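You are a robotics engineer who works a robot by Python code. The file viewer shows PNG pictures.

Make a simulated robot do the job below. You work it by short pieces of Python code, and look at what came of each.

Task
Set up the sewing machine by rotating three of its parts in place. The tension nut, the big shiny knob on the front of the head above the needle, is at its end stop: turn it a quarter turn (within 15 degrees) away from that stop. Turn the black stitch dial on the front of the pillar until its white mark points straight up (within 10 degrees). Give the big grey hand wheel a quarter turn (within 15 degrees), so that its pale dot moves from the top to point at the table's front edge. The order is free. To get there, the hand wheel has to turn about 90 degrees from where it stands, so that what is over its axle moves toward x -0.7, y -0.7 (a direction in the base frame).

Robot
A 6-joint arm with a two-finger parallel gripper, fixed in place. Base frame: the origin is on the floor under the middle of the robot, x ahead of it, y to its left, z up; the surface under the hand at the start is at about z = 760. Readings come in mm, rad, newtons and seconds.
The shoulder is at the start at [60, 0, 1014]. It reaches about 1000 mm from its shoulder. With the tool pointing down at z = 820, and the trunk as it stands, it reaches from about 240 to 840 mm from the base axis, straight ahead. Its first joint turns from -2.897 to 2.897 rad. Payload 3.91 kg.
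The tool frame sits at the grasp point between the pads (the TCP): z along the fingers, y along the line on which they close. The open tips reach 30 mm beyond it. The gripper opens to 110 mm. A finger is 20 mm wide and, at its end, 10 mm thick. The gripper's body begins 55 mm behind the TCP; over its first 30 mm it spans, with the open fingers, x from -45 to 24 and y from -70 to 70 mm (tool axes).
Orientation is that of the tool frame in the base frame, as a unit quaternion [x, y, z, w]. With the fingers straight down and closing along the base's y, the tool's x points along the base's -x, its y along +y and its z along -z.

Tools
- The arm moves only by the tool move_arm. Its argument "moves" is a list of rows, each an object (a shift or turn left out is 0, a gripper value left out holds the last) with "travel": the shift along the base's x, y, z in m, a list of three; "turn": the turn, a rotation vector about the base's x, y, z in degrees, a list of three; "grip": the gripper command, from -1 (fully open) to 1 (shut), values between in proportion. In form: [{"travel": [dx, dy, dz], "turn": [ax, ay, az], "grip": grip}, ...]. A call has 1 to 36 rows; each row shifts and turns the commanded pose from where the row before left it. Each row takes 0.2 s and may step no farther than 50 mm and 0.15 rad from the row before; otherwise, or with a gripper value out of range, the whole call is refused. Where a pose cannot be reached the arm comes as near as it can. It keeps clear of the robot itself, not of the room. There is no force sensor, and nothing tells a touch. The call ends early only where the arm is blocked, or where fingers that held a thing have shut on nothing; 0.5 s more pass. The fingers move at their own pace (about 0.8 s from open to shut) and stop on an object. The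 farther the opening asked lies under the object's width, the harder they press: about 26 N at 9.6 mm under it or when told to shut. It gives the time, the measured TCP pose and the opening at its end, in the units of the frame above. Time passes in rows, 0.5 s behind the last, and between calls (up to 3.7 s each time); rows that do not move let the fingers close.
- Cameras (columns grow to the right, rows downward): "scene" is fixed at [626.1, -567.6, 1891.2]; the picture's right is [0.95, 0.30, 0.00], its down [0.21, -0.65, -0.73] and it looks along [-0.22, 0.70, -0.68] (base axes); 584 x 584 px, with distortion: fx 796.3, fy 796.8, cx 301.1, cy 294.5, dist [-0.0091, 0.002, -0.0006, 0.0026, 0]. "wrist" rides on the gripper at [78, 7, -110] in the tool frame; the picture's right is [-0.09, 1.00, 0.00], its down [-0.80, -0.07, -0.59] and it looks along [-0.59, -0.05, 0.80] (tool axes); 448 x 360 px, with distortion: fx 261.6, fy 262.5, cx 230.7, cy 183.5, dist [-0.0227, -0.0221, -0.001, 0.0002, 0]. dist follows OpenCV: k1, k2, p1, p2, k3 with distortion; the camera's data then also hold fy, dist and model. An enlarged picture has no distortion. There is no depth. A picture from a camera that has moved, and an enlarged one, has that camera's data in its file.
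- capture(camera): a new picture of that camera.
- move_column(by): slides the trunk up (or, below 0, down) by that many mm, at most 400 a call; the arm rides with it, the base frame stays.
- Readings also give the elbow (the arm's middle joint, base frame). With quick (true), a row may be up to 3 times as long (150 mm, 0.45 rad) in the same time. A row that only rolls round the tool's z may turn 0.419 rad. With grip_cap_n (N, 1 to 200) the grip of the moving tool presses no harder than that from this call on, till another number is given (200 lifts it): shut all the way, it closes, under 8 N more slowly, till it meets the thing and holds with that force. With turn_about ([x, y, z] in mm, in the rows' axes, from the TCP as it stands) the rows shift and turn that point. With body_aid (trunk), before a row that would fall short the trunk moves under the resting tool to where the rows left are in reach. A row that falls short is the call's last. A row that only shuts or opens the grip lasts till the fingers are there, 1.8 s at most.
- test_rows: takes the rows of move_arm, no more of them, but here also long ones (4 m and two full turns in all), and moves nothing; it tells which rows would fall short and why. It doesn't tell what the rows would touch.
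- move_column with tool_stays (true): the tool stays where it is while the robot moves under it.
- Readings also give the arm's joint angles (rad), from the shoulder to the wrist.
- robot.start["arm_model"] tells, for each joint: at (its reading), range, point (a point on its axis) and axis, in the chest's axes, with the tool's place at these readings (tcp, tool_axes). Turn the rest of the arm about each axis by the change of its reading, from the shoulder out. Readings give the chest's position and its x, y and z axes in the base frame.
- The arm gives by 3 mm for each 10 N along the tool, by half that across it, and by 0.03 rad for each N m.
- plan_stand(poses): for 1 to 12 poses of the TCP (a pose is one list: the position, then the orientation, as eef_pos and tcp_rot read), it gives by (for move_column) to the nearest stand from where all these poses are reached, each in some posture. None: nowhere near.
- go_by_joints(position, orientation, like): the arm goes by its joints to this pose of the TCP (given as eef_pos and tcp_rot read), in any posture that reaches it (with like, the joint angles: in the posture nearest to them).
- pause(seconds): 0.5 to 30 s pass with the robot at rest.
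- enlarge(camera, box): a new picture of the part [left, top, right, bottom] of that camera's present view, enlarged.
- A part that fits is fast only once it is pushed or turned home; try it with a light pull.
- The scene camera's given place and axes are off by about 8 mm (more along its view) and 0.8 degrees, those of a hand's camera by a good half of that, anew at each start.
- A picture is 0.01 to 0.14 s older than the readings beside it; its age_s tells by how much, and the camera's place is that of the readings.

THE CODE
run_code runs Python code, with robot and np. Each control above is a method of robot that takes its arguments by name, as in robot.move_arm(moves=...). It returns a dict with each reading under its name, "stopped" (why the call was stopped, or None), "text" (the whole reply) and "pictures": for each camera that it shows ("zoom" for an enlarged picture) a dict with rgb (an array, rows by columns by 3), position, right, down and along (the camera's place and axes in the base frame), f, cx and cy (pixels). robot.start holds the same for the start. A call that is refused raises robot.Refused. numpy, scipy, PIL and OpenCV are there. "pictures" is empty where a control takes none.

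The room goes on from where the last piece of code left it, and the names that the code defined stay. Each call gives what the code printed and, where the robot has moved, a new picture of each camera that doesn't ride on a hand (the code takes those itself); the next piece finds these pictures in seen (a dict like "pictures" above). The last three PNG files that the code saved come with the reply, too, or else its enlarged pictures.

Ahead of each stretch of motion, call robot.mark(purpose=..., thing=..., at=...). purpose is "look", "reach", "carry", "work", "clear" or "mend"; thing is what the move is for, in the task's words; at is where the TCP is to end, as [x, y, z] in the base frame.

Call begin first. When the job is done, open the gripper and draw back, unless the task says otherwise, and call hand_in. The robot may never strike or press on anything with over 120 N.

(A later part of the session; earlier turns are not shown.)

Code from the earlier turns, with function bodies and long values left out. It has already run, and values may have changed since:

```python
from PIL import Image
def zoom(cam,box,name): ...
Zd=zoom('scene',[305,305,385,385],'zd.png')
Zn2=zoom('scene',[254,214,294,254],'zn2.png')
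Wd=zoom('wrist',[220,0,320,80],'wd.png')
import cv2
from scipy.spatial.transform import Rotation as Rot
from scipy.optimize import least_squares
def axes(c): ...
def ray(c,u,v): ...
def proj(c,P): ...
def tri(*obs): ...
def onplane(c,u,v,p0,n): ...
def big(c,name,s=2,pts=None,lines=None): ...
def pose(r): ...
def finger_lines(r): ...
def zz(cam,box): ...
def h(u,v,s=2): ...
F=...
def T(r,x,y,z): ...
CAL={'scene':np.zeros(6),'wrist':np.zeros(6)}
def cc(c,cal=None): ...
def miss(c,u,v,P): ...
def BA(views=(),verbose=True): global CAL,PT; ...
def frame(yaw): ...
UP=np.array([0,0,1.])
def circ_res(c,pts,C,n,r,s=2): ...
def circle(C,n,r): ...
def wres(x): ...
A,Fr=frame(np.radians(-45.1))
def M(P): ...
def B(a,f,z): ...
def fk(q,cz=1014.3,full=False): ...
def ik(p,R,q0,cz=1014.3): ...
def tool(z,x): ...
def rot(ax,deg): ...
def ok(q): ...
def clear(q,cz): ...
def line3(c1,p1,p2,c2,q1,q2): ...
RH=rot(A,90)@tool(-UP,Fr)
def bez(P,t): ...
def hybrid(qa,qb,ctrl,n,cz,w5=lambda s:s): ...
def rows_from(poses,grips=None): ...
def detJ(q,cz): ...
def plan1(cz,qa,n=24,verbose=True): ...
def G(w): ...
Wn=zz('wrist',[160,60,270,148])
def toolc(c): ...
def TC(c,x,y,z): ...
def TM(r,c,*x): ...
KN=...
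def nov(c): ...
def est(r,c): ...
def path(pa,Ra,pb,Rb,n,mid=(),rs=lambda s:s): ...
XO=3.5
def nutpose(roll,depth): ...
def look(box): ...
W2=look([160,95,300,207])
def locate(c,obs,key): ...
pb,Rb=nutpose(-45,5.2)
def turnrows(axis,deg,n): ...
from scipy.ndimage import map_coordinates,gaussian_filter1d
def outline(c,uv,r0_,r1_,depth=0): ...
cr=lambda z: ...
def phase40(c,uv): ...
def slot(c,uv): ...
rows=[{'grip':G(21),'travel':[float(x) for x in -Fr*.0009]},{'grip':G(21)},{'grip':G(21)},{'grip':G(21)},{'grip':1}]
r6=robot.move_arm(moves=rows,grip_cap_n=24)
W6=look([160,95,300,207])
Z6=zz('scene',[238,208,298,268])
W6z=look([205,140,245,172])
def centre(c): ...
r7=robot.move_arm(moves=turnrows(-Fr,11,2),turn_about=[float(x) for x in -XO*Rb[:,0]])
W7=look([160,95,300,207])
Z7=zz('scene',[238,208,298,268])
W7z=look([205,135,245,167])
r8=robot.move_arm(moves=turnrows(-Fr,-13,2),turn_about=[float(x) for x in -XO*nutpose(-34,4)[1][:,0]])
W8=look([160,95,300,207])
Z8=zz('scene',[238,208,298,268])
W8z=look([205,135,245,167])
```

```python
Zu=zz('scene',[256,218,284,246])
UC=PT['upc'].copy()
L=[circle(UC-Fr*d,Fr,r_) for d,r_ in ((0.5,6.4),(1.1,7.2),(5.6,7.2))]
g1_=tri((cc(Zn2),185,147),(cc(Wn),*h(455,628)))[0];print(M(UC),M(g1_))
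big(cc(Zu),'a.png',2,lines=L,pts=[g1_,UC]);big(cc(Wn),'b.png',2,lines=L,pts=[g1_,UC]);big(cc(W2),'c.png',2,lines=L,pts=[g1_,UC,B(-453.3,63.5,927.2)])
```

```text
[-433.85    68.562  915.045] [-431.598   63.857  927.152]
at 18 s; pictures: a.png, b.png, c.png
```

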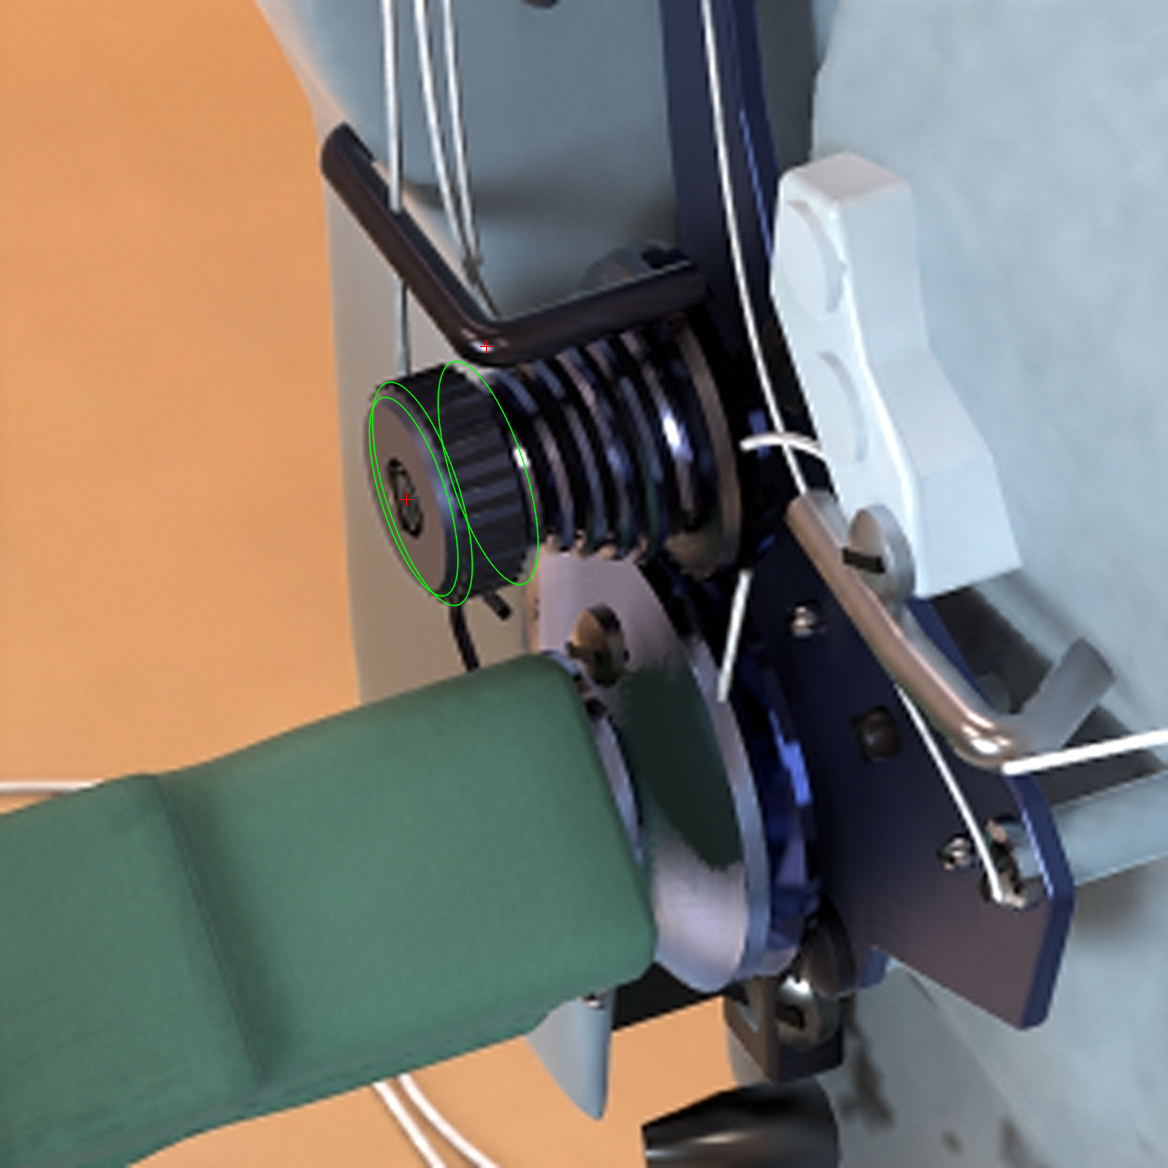

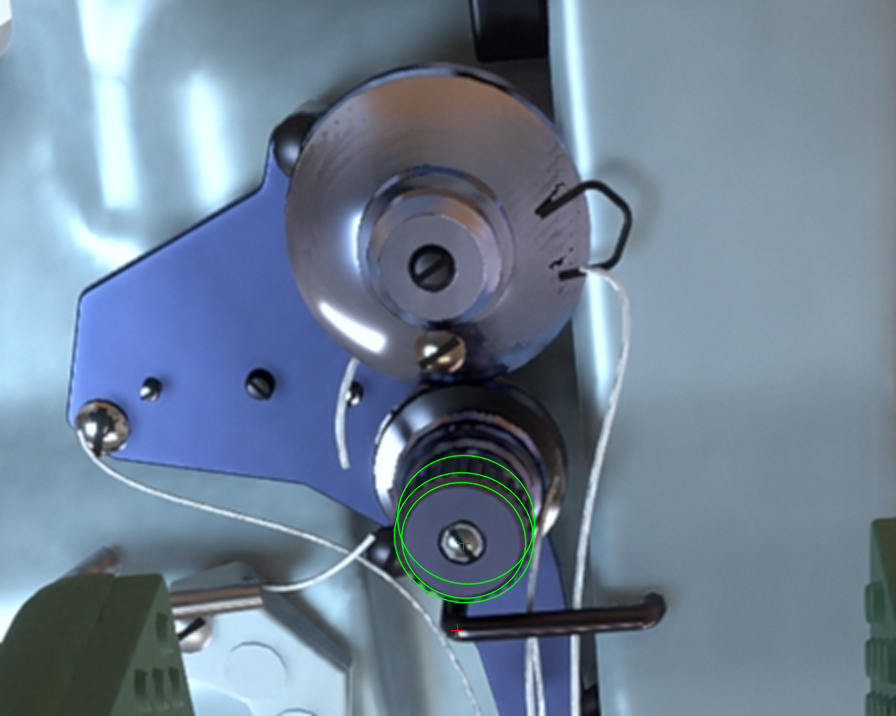

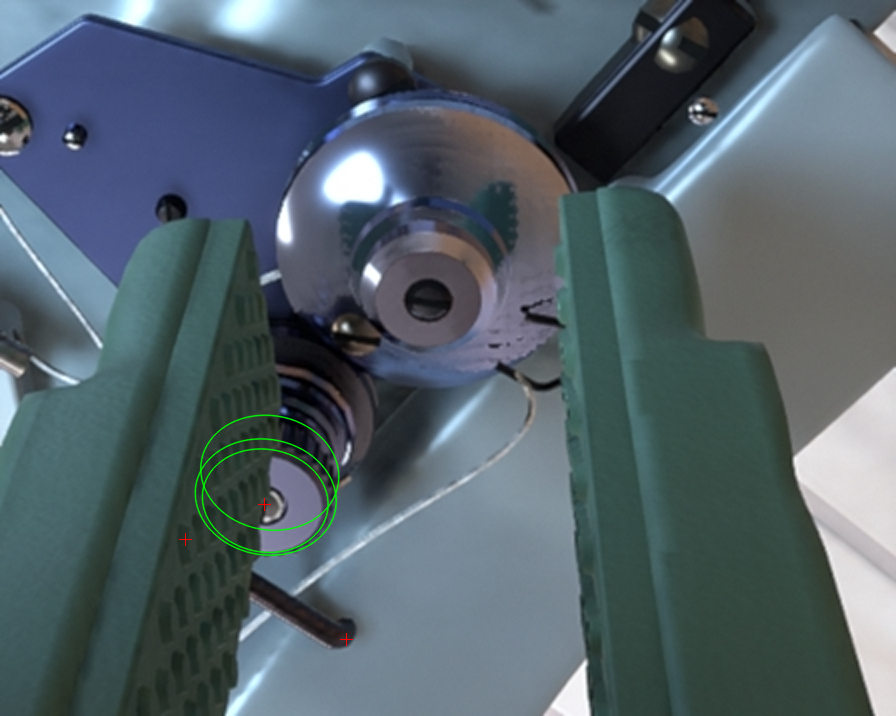

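```python
p,R=locate(W8,[(h(416,347),PT['nutc']),(h(148,244),PT['s1']),(h(48,163),PT['s2'])],'v8');print(M(p))
UC=B(-433.8,68.3,915.0);XU=5.5
def upose(roll,depth):
    R=rot(-Fr,roll)@RH;return UC+(30-depth)*Fr+XU*R[:,0],R
pb,Rb=upose(-56,-4)
ps=path(p,R,pb,Rb,6,mid=[p+16*Fr,pb+4*Fr-6*UP])
rows=[{'grip':G(25)}]+rows_from(ps,[G(25)]*6)
robot.mark(purpose='reach',thing='tension nut',at=[float(x) for x in upose(-56,3)[0]])
r9=robot.move_arm(moves=rows);print(r9['text']);print(M(r9['eef_pos']),M(pb))
W9=look([150,70,300,190]);Z9=zz('scene',[238,208,298,268]);W9z=look([200,130,250,170])
big(cc(W9),'a.png',2,pts=[PT[k] for k in('s1','s2','brass','nutc','upc')])
big(cc(Z9),'b.png',2,lines=finger_lines(r9))
big(W9z,'c.png',2)
```

```text
view [-1.227  1.065  0.647 -0.    -0.001  0.002] res [-0.1   0.04  0.07 -0.13  0.09  0.19]
[-431.456   91.574  885.998]
t: 20.2
eef_pos: [191.4, 515.0, 911.9]
tcp_rot: [-0.549, 0.447, -0.074, 0.702]
grip_width: 24.6
joint angles: [-1.7, 0.646, 0.0, 1.801, 1.044, -1.169, -1.578]
elbow: [32.0, 217.4, 1258.3]
joints allow a turn about the tool's z of: [4.538, -1.396]
trunk travel left (down, up): [-299.0, 241.0]
chest position: [-0.1, 0.1, 885.0]
chest axes: [[1.0, 0.0003, 0.0006], [-0.0003, 1.0, -0.0015], [-0.0006, 0.0015, 1.0]]
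[-428.345   96.431  911.9  ] [-429.24   102.3    911.924]
at 20 s; pictures: scene, a.png, b.png, c.png
```

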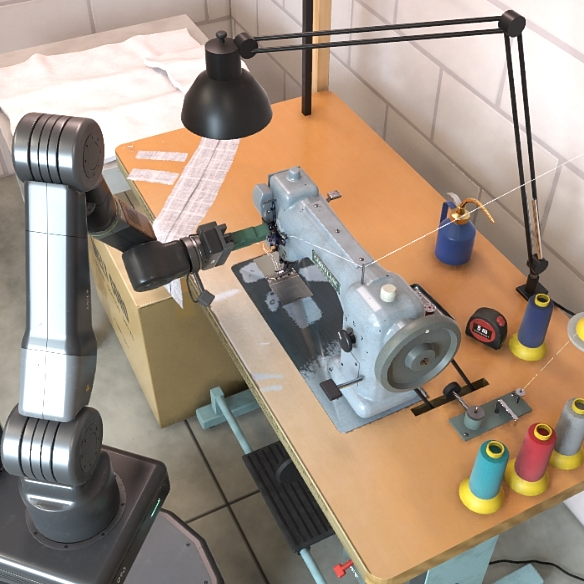

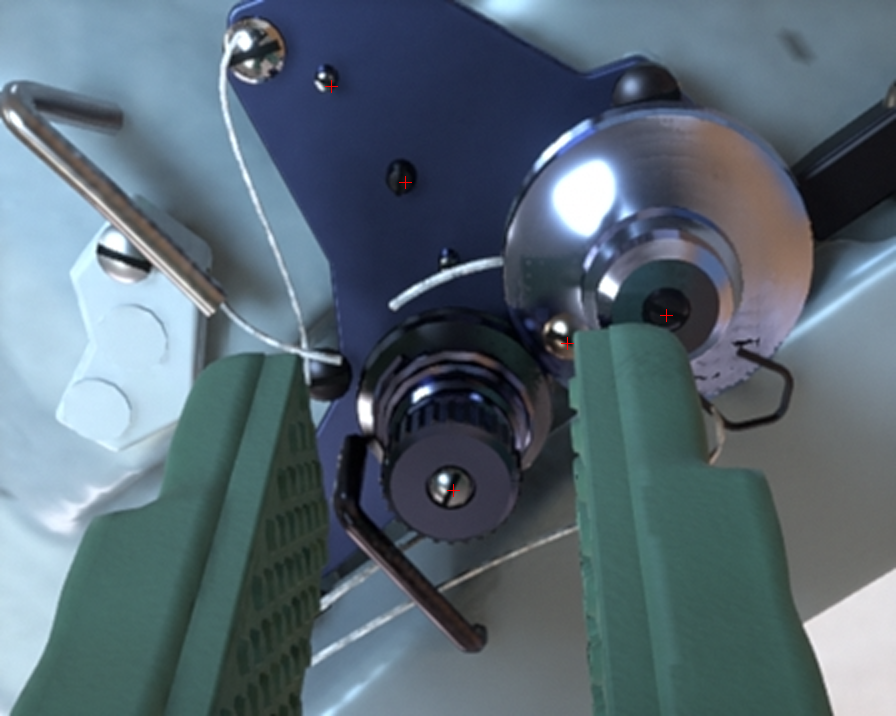

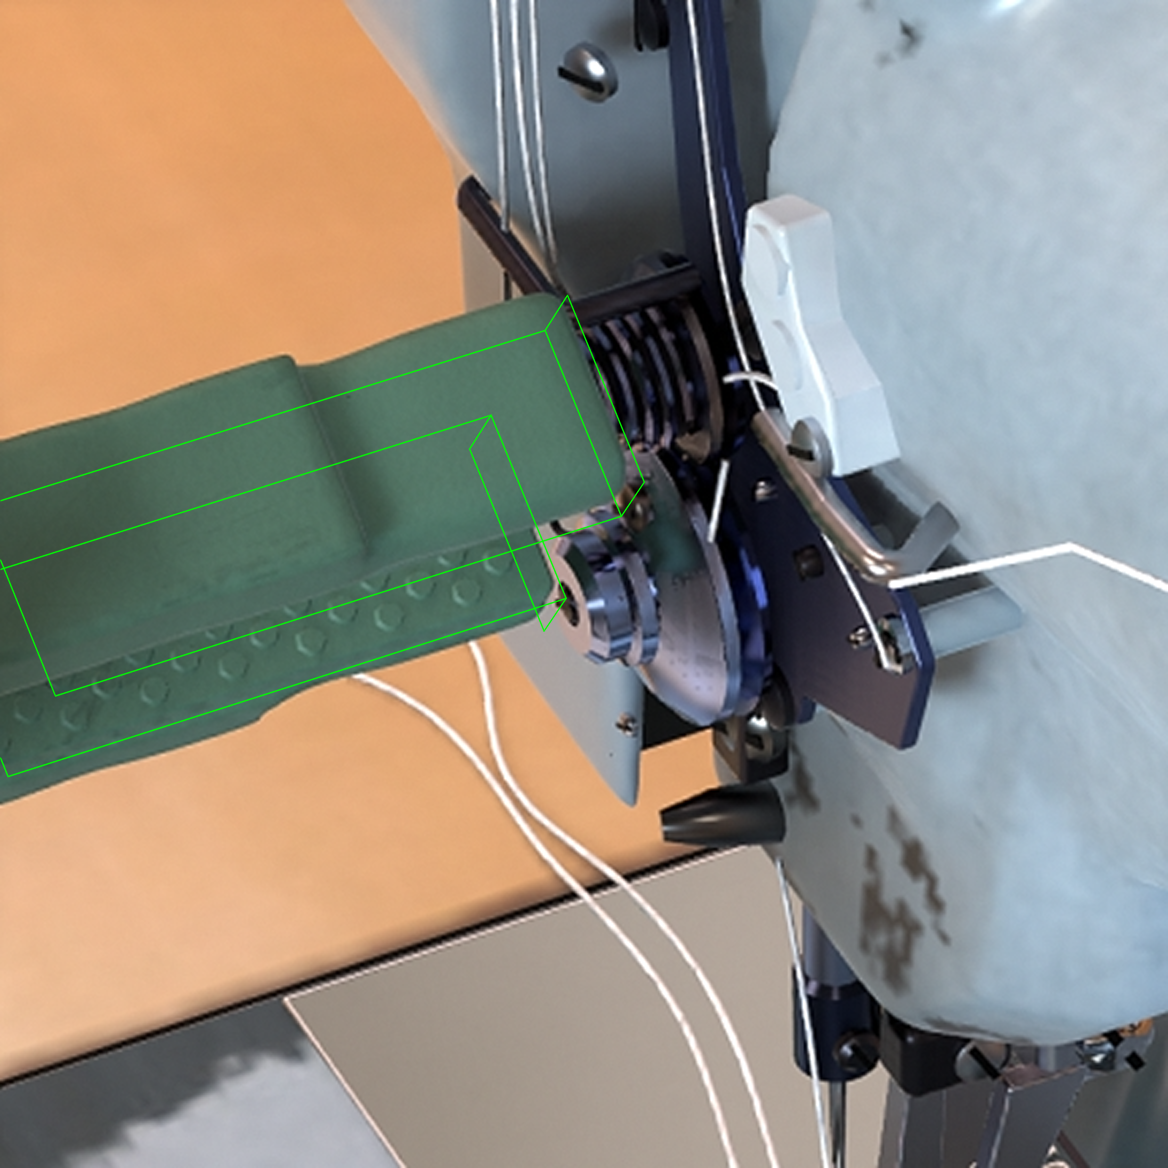

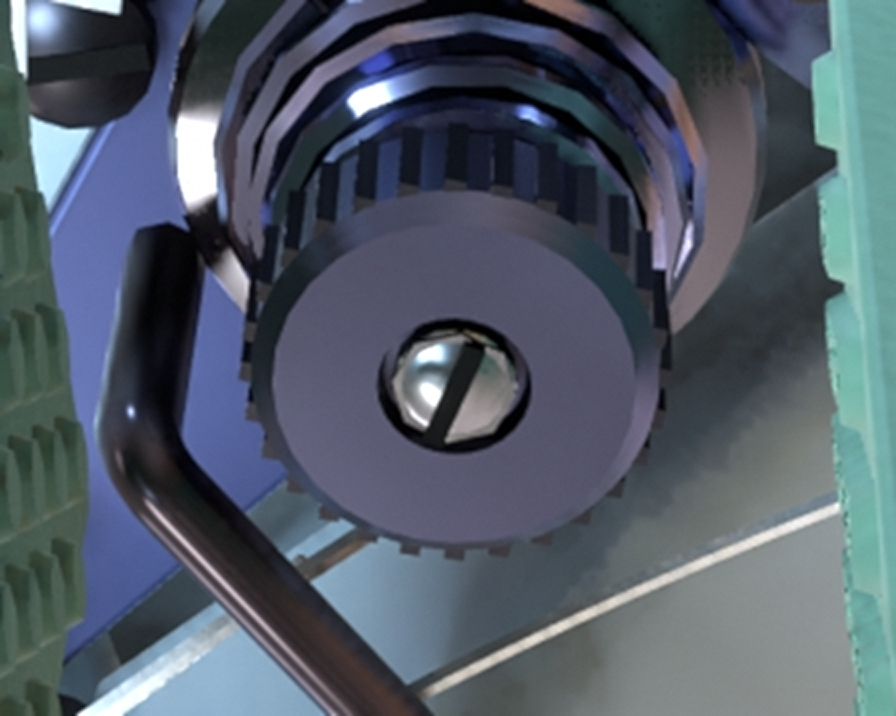

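```python
p,R=locate(W9,[(h(666,311),PT['nutc']),(h(401,177),PT['s1']),(h(326,78),PT['s2']),(h(451,487),PT['upc']),(h(448,259),PT['s3'])],'v9');print(M(p),'nut in tool',R.T@(UC-p))
pb,Rb=upose(-56,3.0);print(M(pb)-M(p),np.degrees(Rot.from_matrix(Rb@R.T).as_rotvec()))
def uslot(c,uv):
    d=cc(nov(c));C=onplane(d,*uv,UC,Fr);g=c['rgb'].astype(float).mean(2);best=[]
    for t in np.radians(np.arange(0,180,.5)):
        e=np.cos(t)*UP+np.sin(t)*A;n=np.cross(e,Fr);s_=np.linspace(-1.3,1.3,27);o=np.linspace(-.9,.9,61)
        P=C+s_[:,None,None]*e+o[None,:,None]*n;q=proj(d,P.reshape(-1,3));pr=np.log(10+map_coordinates(g,[q[:,1],q[:,0]],order=1)).reshape(27,61).mean(0)
        best.append((np.diff(pr)**2).sum())
    return np.argmax(gaussian_filter1d(best,2,mode='wrap'))/2
def ang(c,uv0,uv1,P0,n=None):
    d=cc(nov(c));e=onplane(d,*uv1,P0,Fr)-onplane(d,*uv0,P0,Fr);return np.degrees(np.arctan2(e@A,e[2])),np.linalg.norm(e)
print('slot first',uslot(Wn,h(462,542)),'now',uslot(W9z,h(454,394)))
for uv in [(368,539),(410,551),(455,555),(499,553),(544,540),(583,520),(616,492)]: print(ang(W9z,h(456,374),h(*uv),UC-.8*Fr))
```

```text
view [ 0.02   0.937  0.284  0.    -0.     0.001] res [-0.14 -0.12  0.12 -0.1   0.19  0.09 -0.04 -0.08 -0.11  0.25]
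[-429.464   97.939  912.093] nut in tool [-5.302 -0.134 29.624]
[ 0.224 -2.639 -0.168] [0.814 0.551 0.068]
slot first 153.5 now 150.5
(np.float64(-26.401875338305828), np.float64(7.157620205035029))
(np.float64(-38.54848182236202), np.float64(7.125033921445416))
(np.float64(-51.105883738352595), np.float64(7.084302647427866))
(np.float64(-63.353415498669136), np.float64(7.13614177967075))
(np.float64(-76.53929436260714), np.float64(7.111112880137519))
(np.float64(-89.12497524487746), np.float64(7.105675562012042))
(np.float64(-101.91294137446828), np.float64(7.068917168213258))
at 20 s; pictures: none, as the robot has not moved
```

```python
rows=rows_from([(p,R),(pb,Rb)],[G(25)])+[{'grip':G(25)},{'grip':1}]
r10=robot.move_arm(moves=rows,grip_cap_n=12);print(r10['grip_width'],M(r10['eef_pos']),M(pb))
W10z=look([200,130,250,170])
if 11.5<r10['grip_width']<16:
    robot.mark(purpose='work',thing='tension nut',at=[float(x) for x in upose(34,3)[0]])
    r11=robot.move_arm(moves=turnrows(-Fr,19,3),turn_about=[float(x) for x in -XU*Rb[:,0]]);print(r11['text']);print(M(r11['eef_pos']))
W11=look([150,70,300,190]);Z11=zz('scene',[238,208,298,268]);W11z=look([200,130,250,170])
big(cc(W11),'a.png',2,pts=[PT[k] for k in('s1','s2','brass','nutc')])
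big(cc(Z11),'b.png',2)
Image.fromarray(np.hstack([W10z['rgb'],W11z['rgb']])).resize((1792,716),Image.BICUBIC).save('c.png')
```

```text
13.5 [-427.709   95.935  912.2  ] [-429.24    95.3    911.924]
t: 23.2
eef_pos: [191.2, 515.4, 909.4]
tcp_rot: [-0.46, 0.535, 0.049, 0.706]
grip_width: 13.5
joint angles: [-1.7, 0.656, 0.0, 1.796, 1.037, -1.176, -1.218]
elbow: [33.2, 221.2, 1255.2]
joints allow a turn about the tool's z of: [4.189, -1.745]
trunk travel left (down, up): [-299.0, 241.0]
chest position: [0.1, -0.2, 884.9]
chest axes: [[1.0, -0.0001, 0.0005], [0.0001, 1.0, -0.0011], [-0.0005, 0.0011, 1.0]]
[-428.769   96.29   909.4  ]
at 23 s; pictures: scene, a.png, b.png, c.png
```

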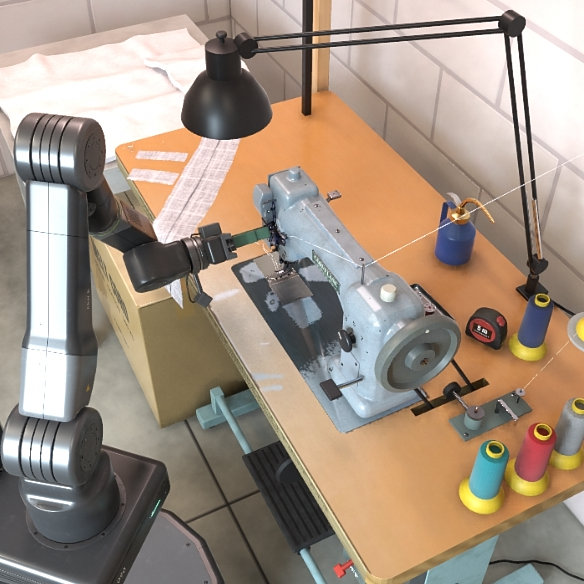

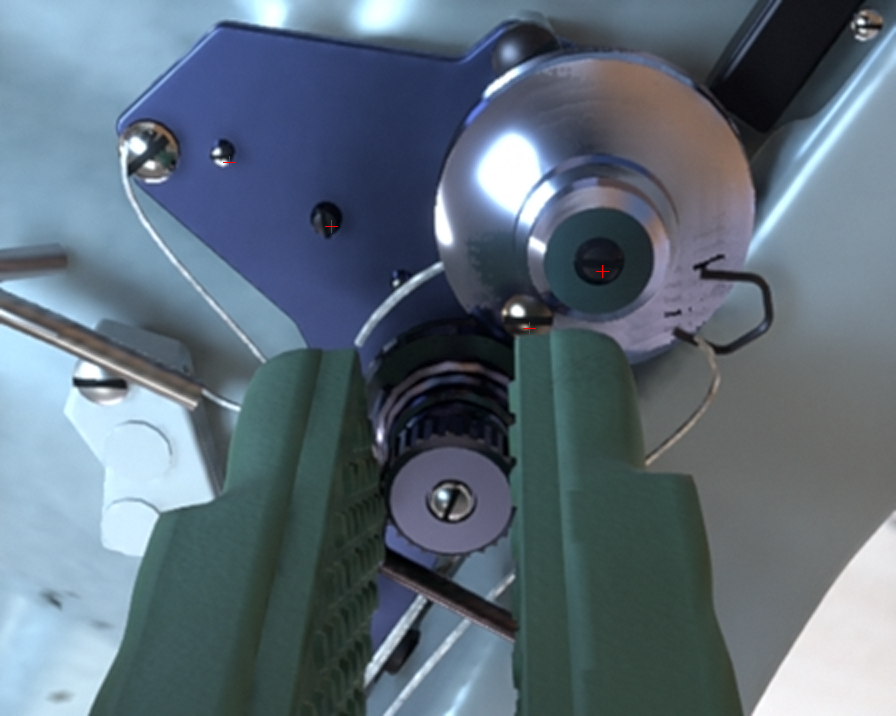

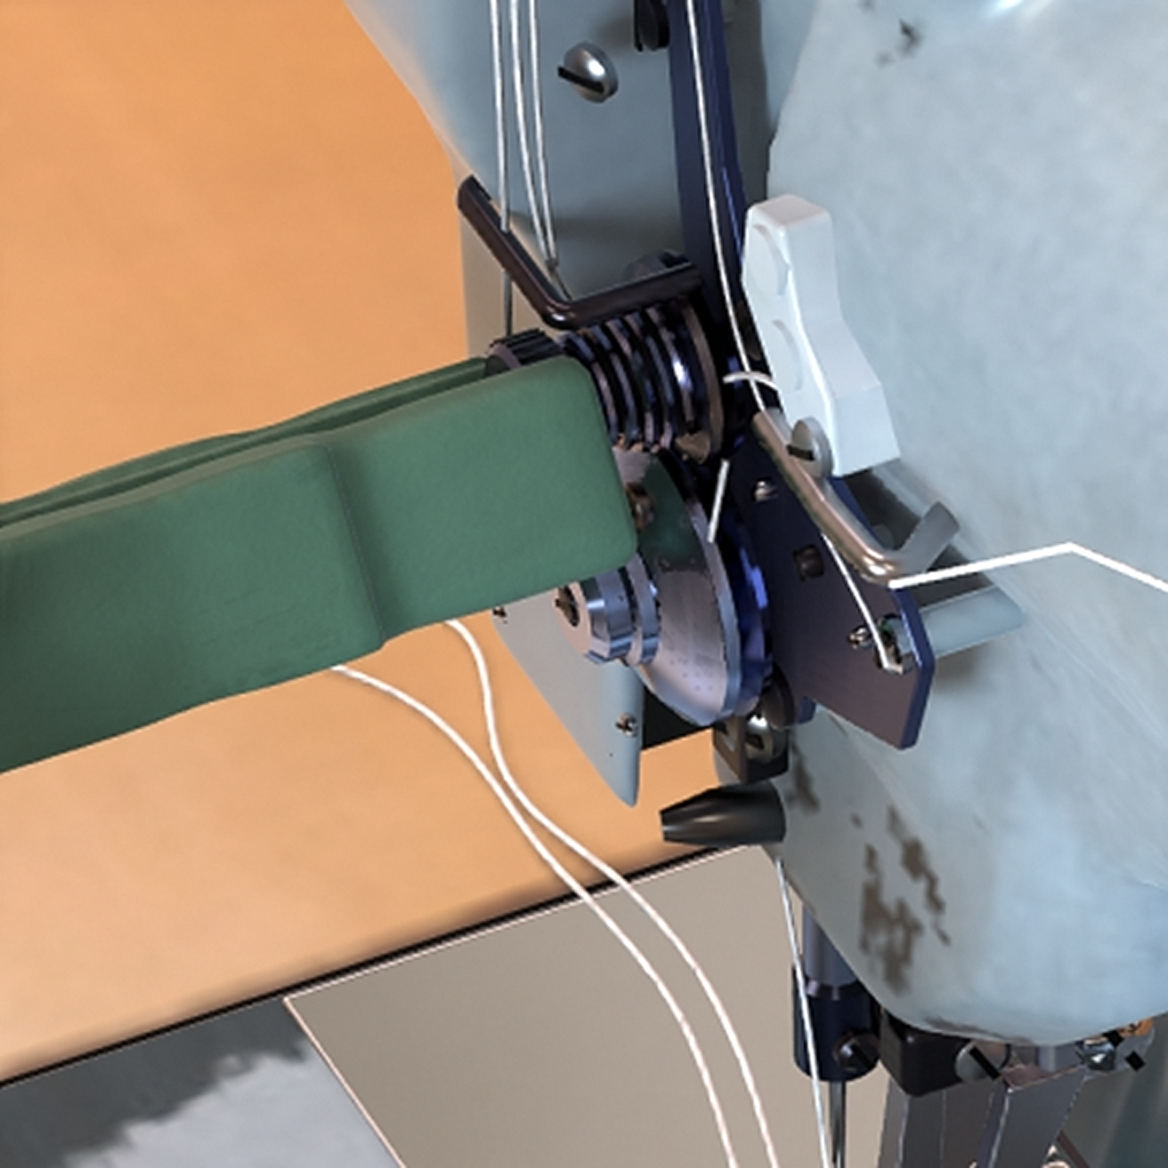

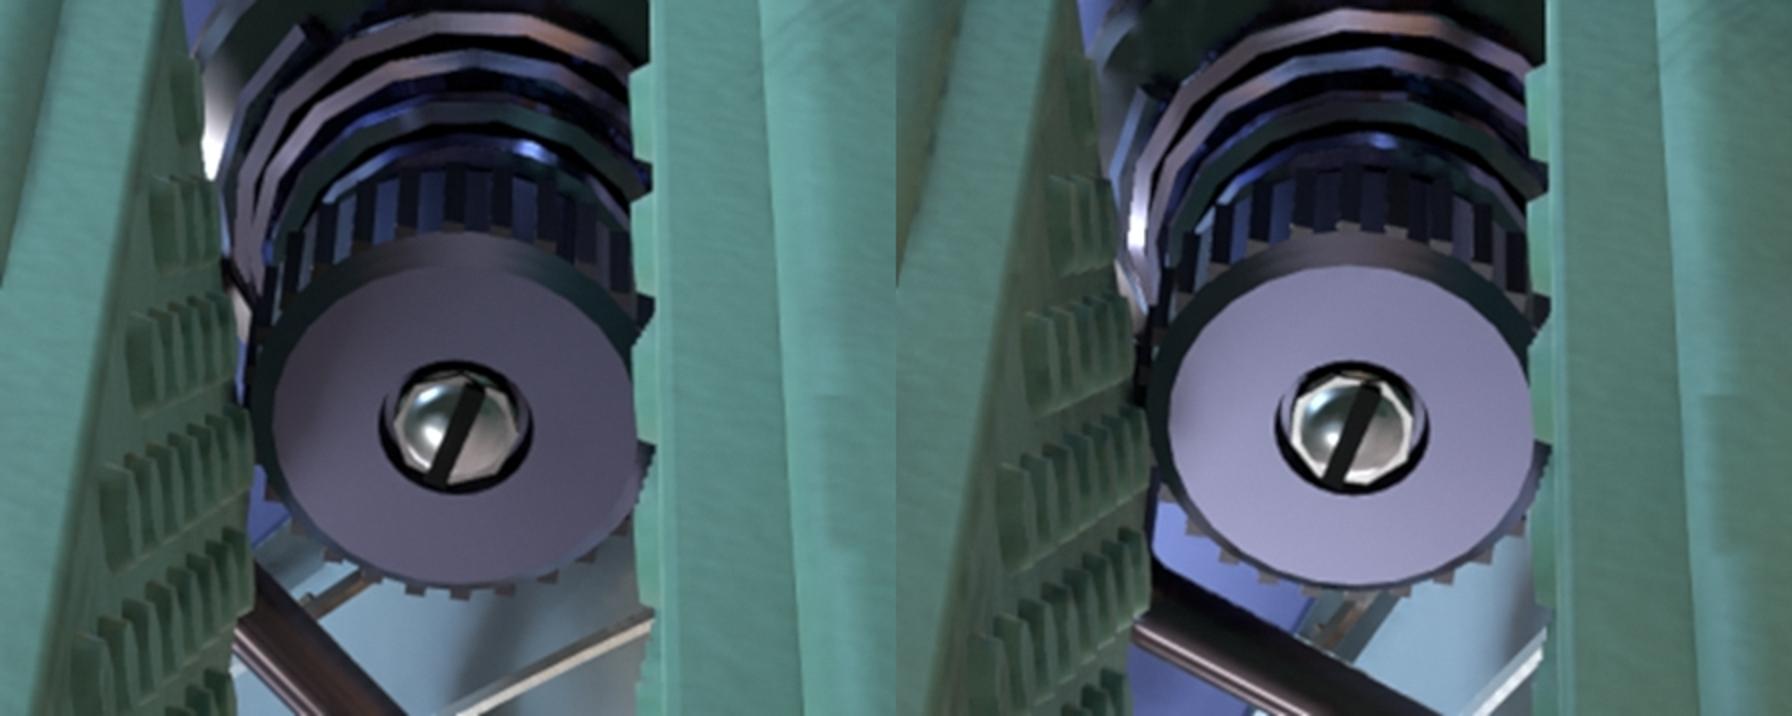

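```python
print('slot',uslot(W10z,h(456,433)),uslot(W11z,h(1352-896,433)))
R11=upose(-37,3)[1]
r12=robot.move_arm(moves=turnrows(-Fr,71,9),turn_about=[float(x) for x in -XU*R11[:,0]]);print(r12['text']);print(M(r12['eef_pos']))
W12=look([150,70,300,190]);Z12=zz('scene',[238,208,298,268]);W12z=look([200,130,250,170])
print('slot',uslot(W12z,h(456,433)))
big(cc(W12),'a.png',2,pts=[PT[k] for k in('s1','s2','brass','nutc')])
big(cc(Z12),'b.png',2);big(W12z,'c.png',2)
```

```text
slot 150.5 169.5
t: 25.3
eef_pos: [183.5, 521.0, 907.8]
tcp_rot: [-0.069, 0.705, 0.451, 0.543]
grip_width: 13.5
joint angles: [-1.71, 0.661, 0.0, 1.787, 1.044, -1.169, 0.012]
elbow: [28.3, 221.2, 1255.0]
joints allow a turn about the tool's z of: [2.967, -2.967]
trunk travel left (down, up): [-299.0, 241.0]
chest position: [-0.4, 0.4, 884.9]
chest axes: [[1.0, 0.0003, 0.0009], [-0.0003, 1.0, -0.0018], [-0.0009, 0.0018, 1.0]]
[-438.171   97.791  907.8  ]
slot 116.5
at 25 s; pictures: scene, a.png, b.png, c.png
```

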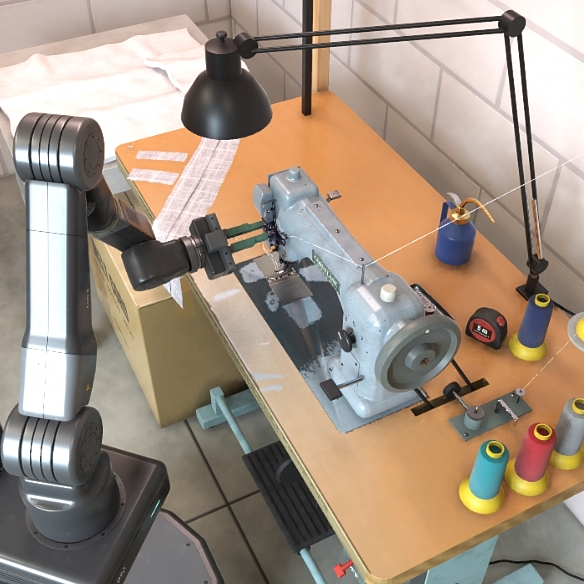

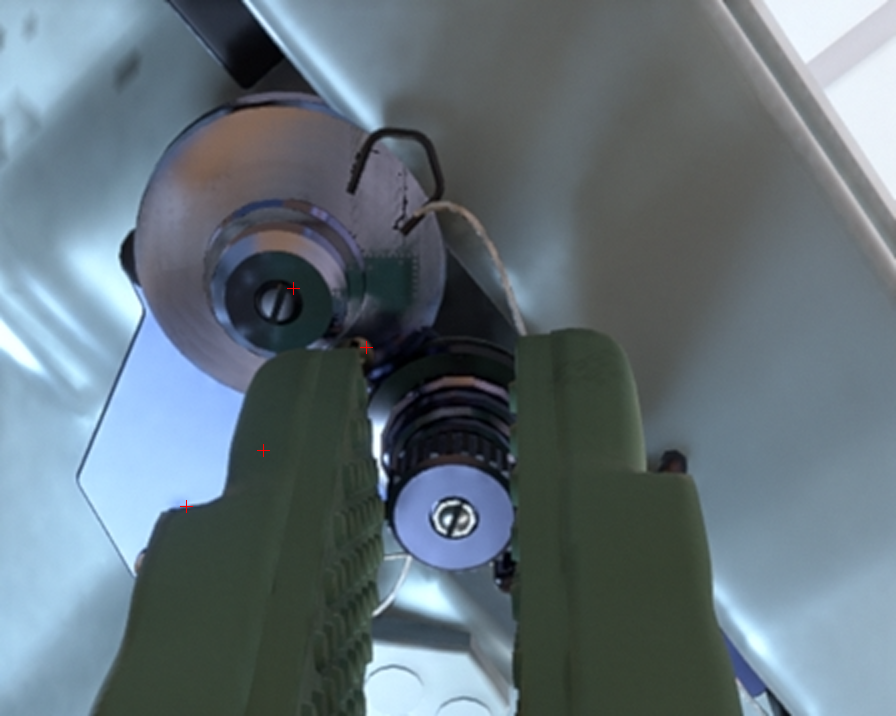

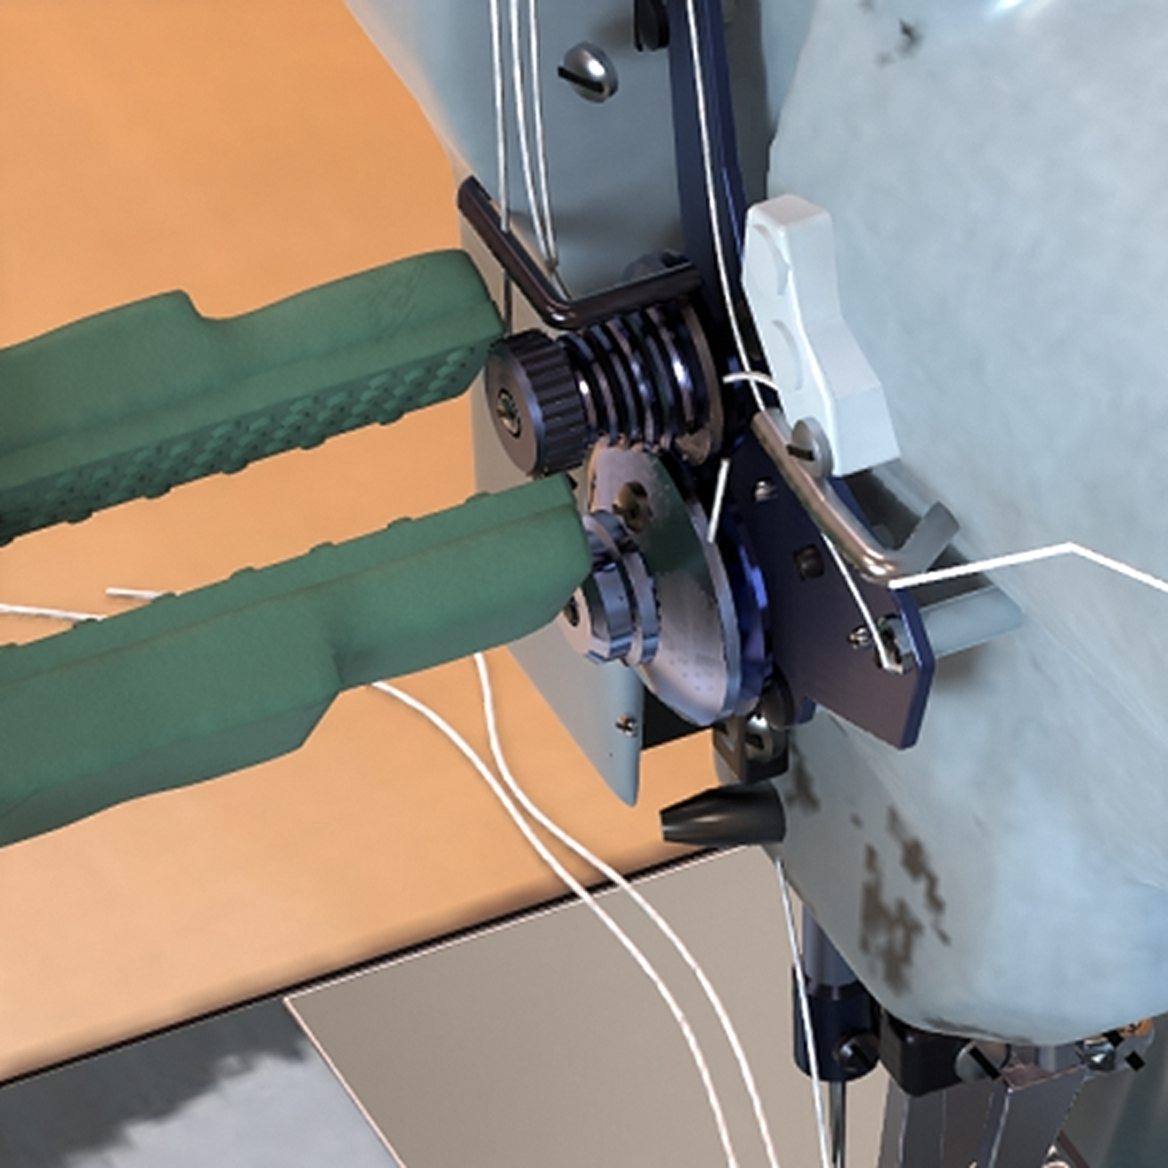

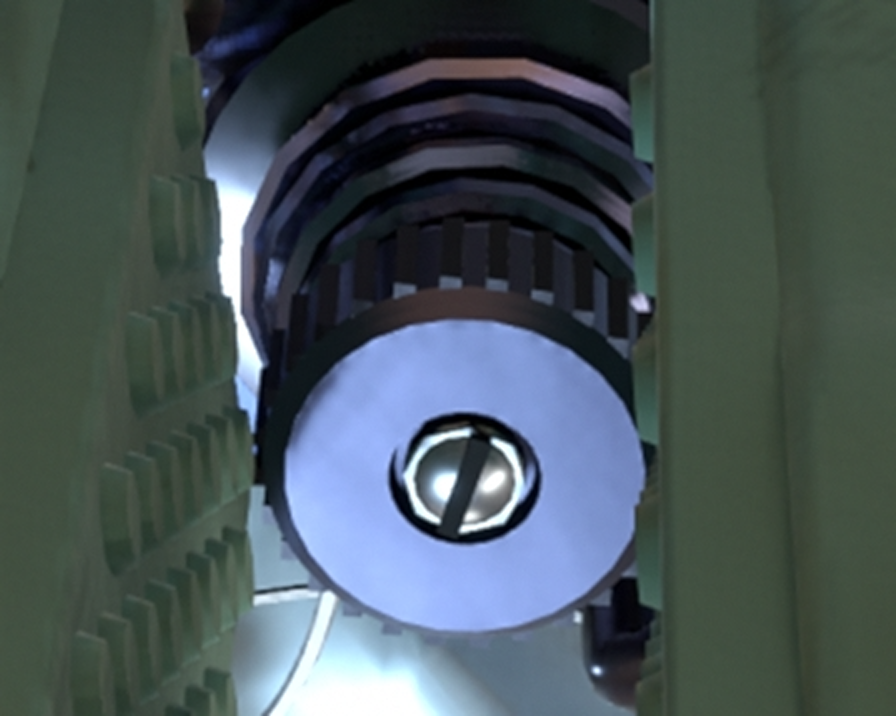

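```python
s_=uslot(W12z,h(465,485));print('slot',s_,'turned',s_+180-150.5)
p12,R12=locate(W12,[(h(278,302),PT['nutc']),(h(455,519),PT['upc'])],'v12');print(M(p12),M(upose(34,3)[0]))
# dial as a torus-like disc: fit silhouette in scene and wrist
sil1=[(237,222),(244,192),(275,176),(303,190),(327,228),(341,270),(345,310),(337,337),(313,347),(285,333),(260,300),(243,260)]
sil2=[(455,250),(462,220),(490,178),(540,117),(590,68),(620,53),(642,68),(647,100),(625,148),(575,205),(520,262),(485,285),(462,275)]
def dres(x):
    C=B(*x[:3]);ring=circle(C,Fr,x[3]);t=np.linspace(0,2*np.pi,721);ring=C+x[3]*(np.outer(np.cos(t),A)+np.outer(np.sin(t),UP));out=[]
    for c,pts in((cc(Zd),sil1),(cc(Wd),[h(*q) for q in sil2])):
        for uv in pts:
            o,d=ray(c,*uv);out.append(np.linalg.norm(np.cross(ring-o,d),axis=1).min()-x[4])
    return np.array(out)
s=least_squares(dres,[-118.5,70,911,15,4]);print(s.x,np.abs(s.fun).max());xd=s.x
DC=B(xd[0],75.2,xd[2]);print('mark',ang(Zd,(264,248),(247,199),DC))
```

```text
slot 57.5 turned 87.0
view [-0.357  1.795  0.005 -0.001 -0.     0.002] res [ 0.07  0.12  0.01 -0.2 ]
[-438.428   97.297  908.099] [-436.876   95.3    910.44 ]
[-118.335   70.278  910.217   15.669    4.532] 0.45538395767242523
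mark (np.float64(-46.77034360672141), np.float64(11.759841652417109))
at 25 s; pictures: none, as the robot has not moved
```

```python
pc,Rc=upose(34,3)
def dpose(roll,f): return B(M(DC)[0],f,DC[2]),rot(-Fr,roll)@RH
p1=pc+.8*(p12-pc);p2=p1+14*Fr
robot.mark(purpose='clear',thing='tension nut',at=[float(x) for x in p2])
rows=rows_from([(pc,Rc),(p1,Rc)])+[{'grip':G(24)}]+rows_from(path(p1,Rc,p2,Rc,2),[G(24),G(30)])
r13=robot.move_arm(moves=rows);print(r13['stopped'],M(r13['eef_pos']),M(p2))
W13z=look([200,120,250,160])
pb,Rb=dpose(-25,120)
ps=path(p2,Rc,pb,Rb,14,mid=[p2+22*Fr+60*A,pb+14*Fr-50*A])
rows=rows_from(ps,np.minimum(1,np.linspace(G(34),G(75),14)).clip(G(55),1))
t=robot.test_rows(moves=rows)['text'];print(t)
big(W13z,'a.png',2)
```

```text
None [-437.583  110.943  909.   ] [-438.117  110.897  908.567]
every row is in reach
at 27 s; pictures: scene, a.png
```

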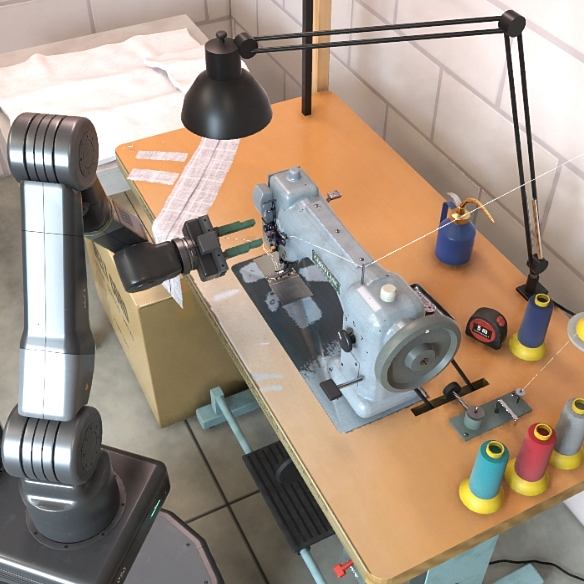

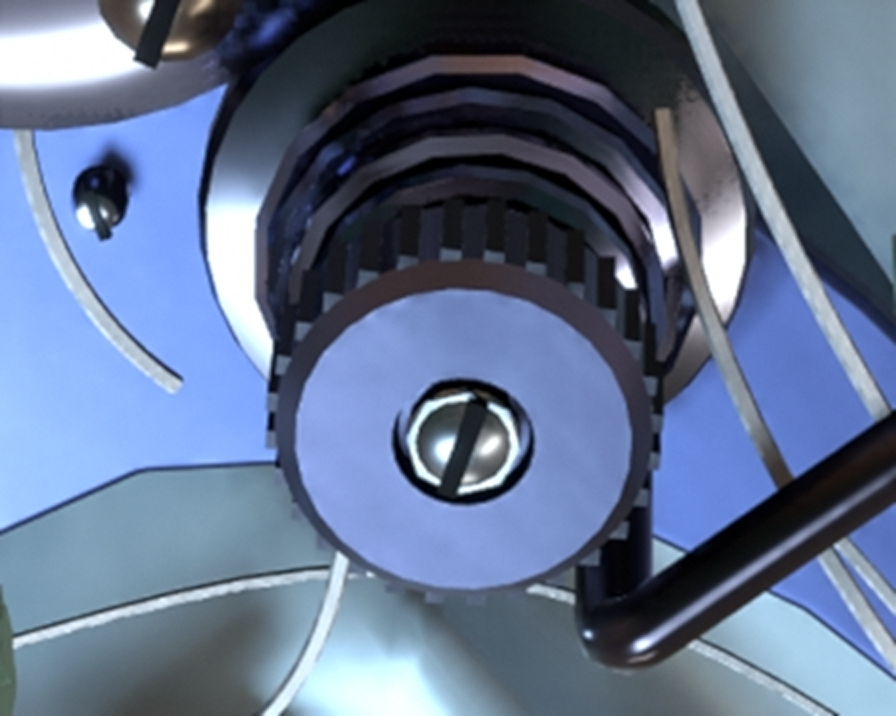

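```python
s_=uslot(W13z,h(463,447));print('nut turned',s_+180-150.5)
robot.mark(purpose='reach',thing='stitch dial',at=[float(x) for x in dpose(-25,91)[0]])
r14=robot.move_arm(moves=rows);print(r14['text']);print(M(r14['eef_pos']),M(pb));CMD=(pb,Rb)
W14=look([140,60,310,196]);Z14=zz('scene',[300,300,390,390])
big(cc(W14),'a.png',2,pts=[DC,PT['mo'],PT['mi'],PT['plR']],lines=[circle(B(*xd[:3]),Fr,20.2)])
big(cc(Z14),'b.png',2,lines=finger_lines(r14))
```

```text
nut turned 87.0
t: 30.9
eef_pos: [392.3, 278.2, 908.2]
tcp_rot: [-0.402, 0.58, 0.125, 0.698]
grip_width: 55.5
joint angles: [-0.904, 0.579, 0.0, 2.33, 0.122, -1.344, -0.457]
elbow: [179.9, 152.5, 1273.9]
joints allow a turn about the tool's z of: [3.316, -2.443]
trunk travel left (down, up): [-299.0, 241.0]
chest position: [1.0, 1.4, 884.7]
chest axes: [[1.0, 0.0, -0.0002], [0.0, 1.0, -0.0008], [0.0002, 0.0008, 1.0]]
[-118.8    121.276  908.2  ] [-118.335  120.     910.217]
at 31 s; pictures: scene, a.png, b.png
```

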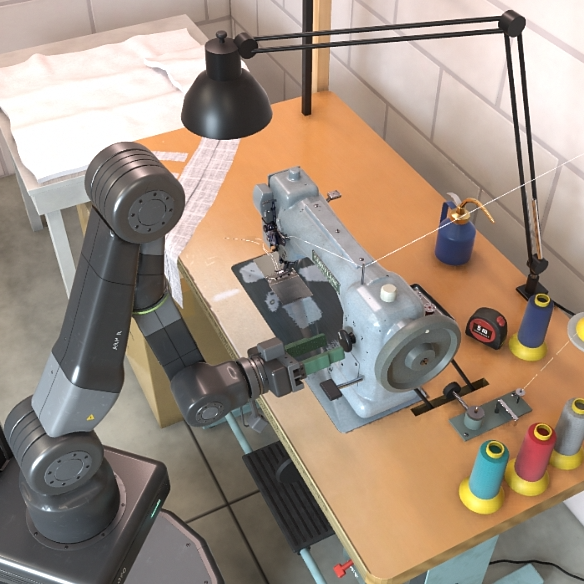

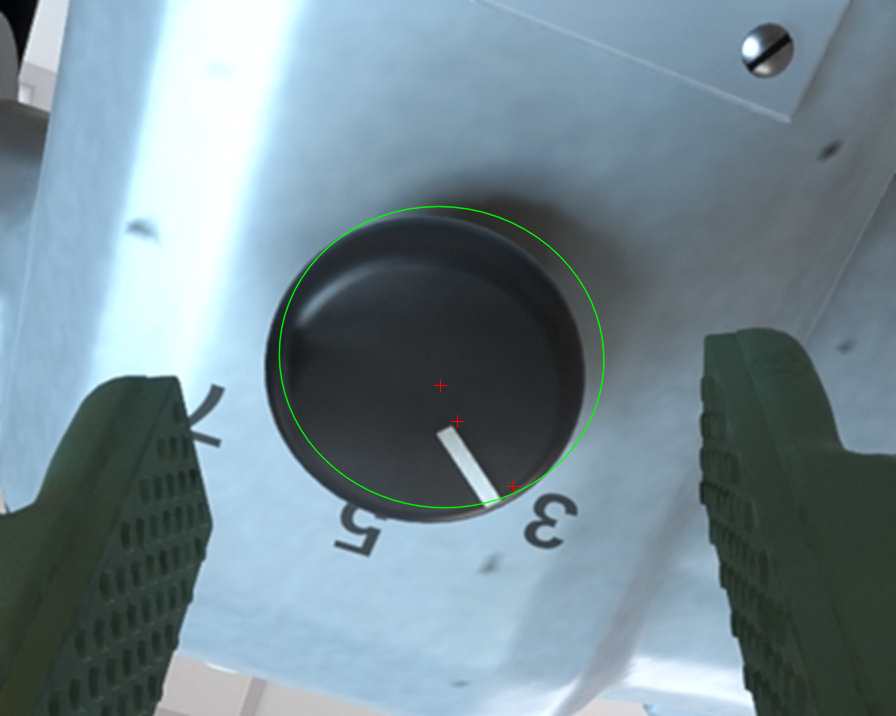

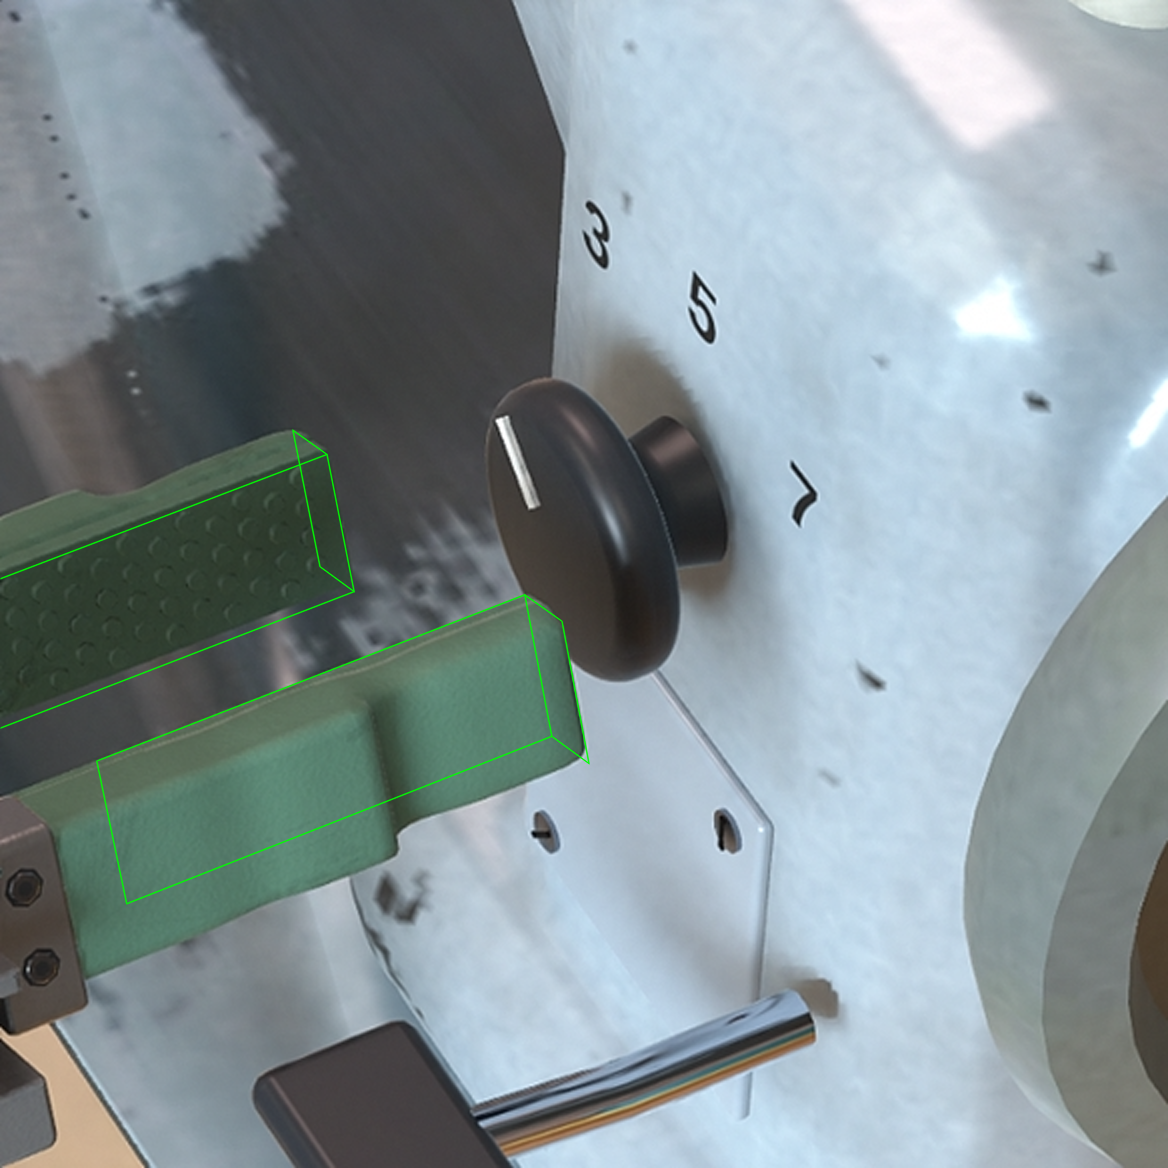

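```python
W14['view']='v14'
F['mo'].append((W14,*h(493,503)));F['mi'].append((W14,*h(444,429)))
F['sp5']=[(Z14,*h(871,677)),(W14,*h(142,229)),(Wd,*h(462,452))]
F['sp6']=[(Z14,*h(627,201)),(W14,*h(490,564)),(Wd,*h(753,149))]
F['sp7']=[(Z14,*h(630,47)),(W14,*h(460,684)),(Wd,*h(812,146))]
KN+= [(Z14,*h(328,455),TM(r14,W14,-10,28.1,30),.6),(Z14,*h(353,590),TM(r14,W14,10,28.1,30),.6)]
BA(views=('v0','v1','v14'),verbose=False)
for n in ('mo','mi','sp5','sp6','sp7','dot','cap','sp2','sp3','upc'): print(n,M(PT[n]).round(1),[round(float(np.linalg.norm(miss(cc(c),u,v,PT[n]))),2) for c,u,v in F[n]])
sil3=[(265,370),(285,290),(345,232),(425,214),(505,235),(565,295),(585,375),(568,450),(515,503),(430,522),(345,502),(285,445)]
def dres(x):
    C=B(*x[:3]);t=np.linspace(0,2*np.pi,721);ring=C+x[3]*(np.outer(np.cos(t),A)+np.outer(np.sin(t),UP));out=[]
    for c,pts in((cc(Zd),sil1),(cc(Wd),[h(*q) for q in sil2]),(cc(W14),[h(*q) for q in sil3])):
        for uv in pts:
            o,d=ray(c,*uv);out.append(np.linalg.norm(np.cross(ring-o,d),axis=1).min()-x[4])
    return np.array(out)
s=least_squares(dres,xd);print(s.x,np.abs(s.fun).max());xd=s.x;DC=B(xd[0],xd[1]+5,xd[2])
print('mark',ang(W14,h(444,429),h(493,503),DC))
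def toolv(c):
    x=CAL[c['view']];p,R=toolc(c);Rv=Rot.from_rotvec(x[3:]).as_matrix();o=np.array(c['position']);return o+x[:3]+Rv@(p-o),Rv@R
p,R=toolv(W14);print(M(p),M(r14['eef_pos']),R.T@(DC-p),np.degrees(Rot.from_matrix(CMD[1]@R.T).as_rotvec()))
```

```text
scene [ 1.468 -2.903 14.801] [-1.317  0.271 -0.221]
wrist [4.978 3.382 6.053] [-0.092 -0.233 -0.401]
v0 [-0.078  0.207  0.425] [0.059 0.039 0.043]
v1 [-0.088 -0.336 -0.03 ] [ 0.107  0.041 -0.127]
v14 [-0.185  0.26  -0.006] [-0.021 -0.021  0.052]
mo [-130.4   76.3  922.8] [0.36, 0.34, 0.17]
mi [-121.    76.4  915.2] [0.11, 0.17, 0.09]
sp5 [-78.1  52.1 913.4] [0.12, 0.17, 0.08]
sp6 [-138.1   54.8  945.1] [0.11, 0.12, 0.08]
sp7 [-141.6   53.8  969.1] [0.05, 0.03, 0.1]
dot [   2.2    3.3 1016.2] [0.1, 0.1]
cap [-105.5    3.  1012.7] [0.03, 0.03]
sp2 [-69.9  30.2 985.6] [0.04, 0.04]
sp3 [-65.4  40.9 971. ] [0.03, 0.03]
upc [-433.6   68.8  915.1] [0.12, 0.12]
[-117.391   71.24   911.862   15.688    4.51 ] 0.46327574198712007
mark (np.float64(-49.94074211629297), np.float64(12.180121029465374))
[-119.596  121.326  908.328] [-118.8    121.276  908.2  ] [-2.148 -3.45  45.095] [-0.332 -0.079 -0.041]
at 31 s; pictures: none, as the robot has not moved
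```

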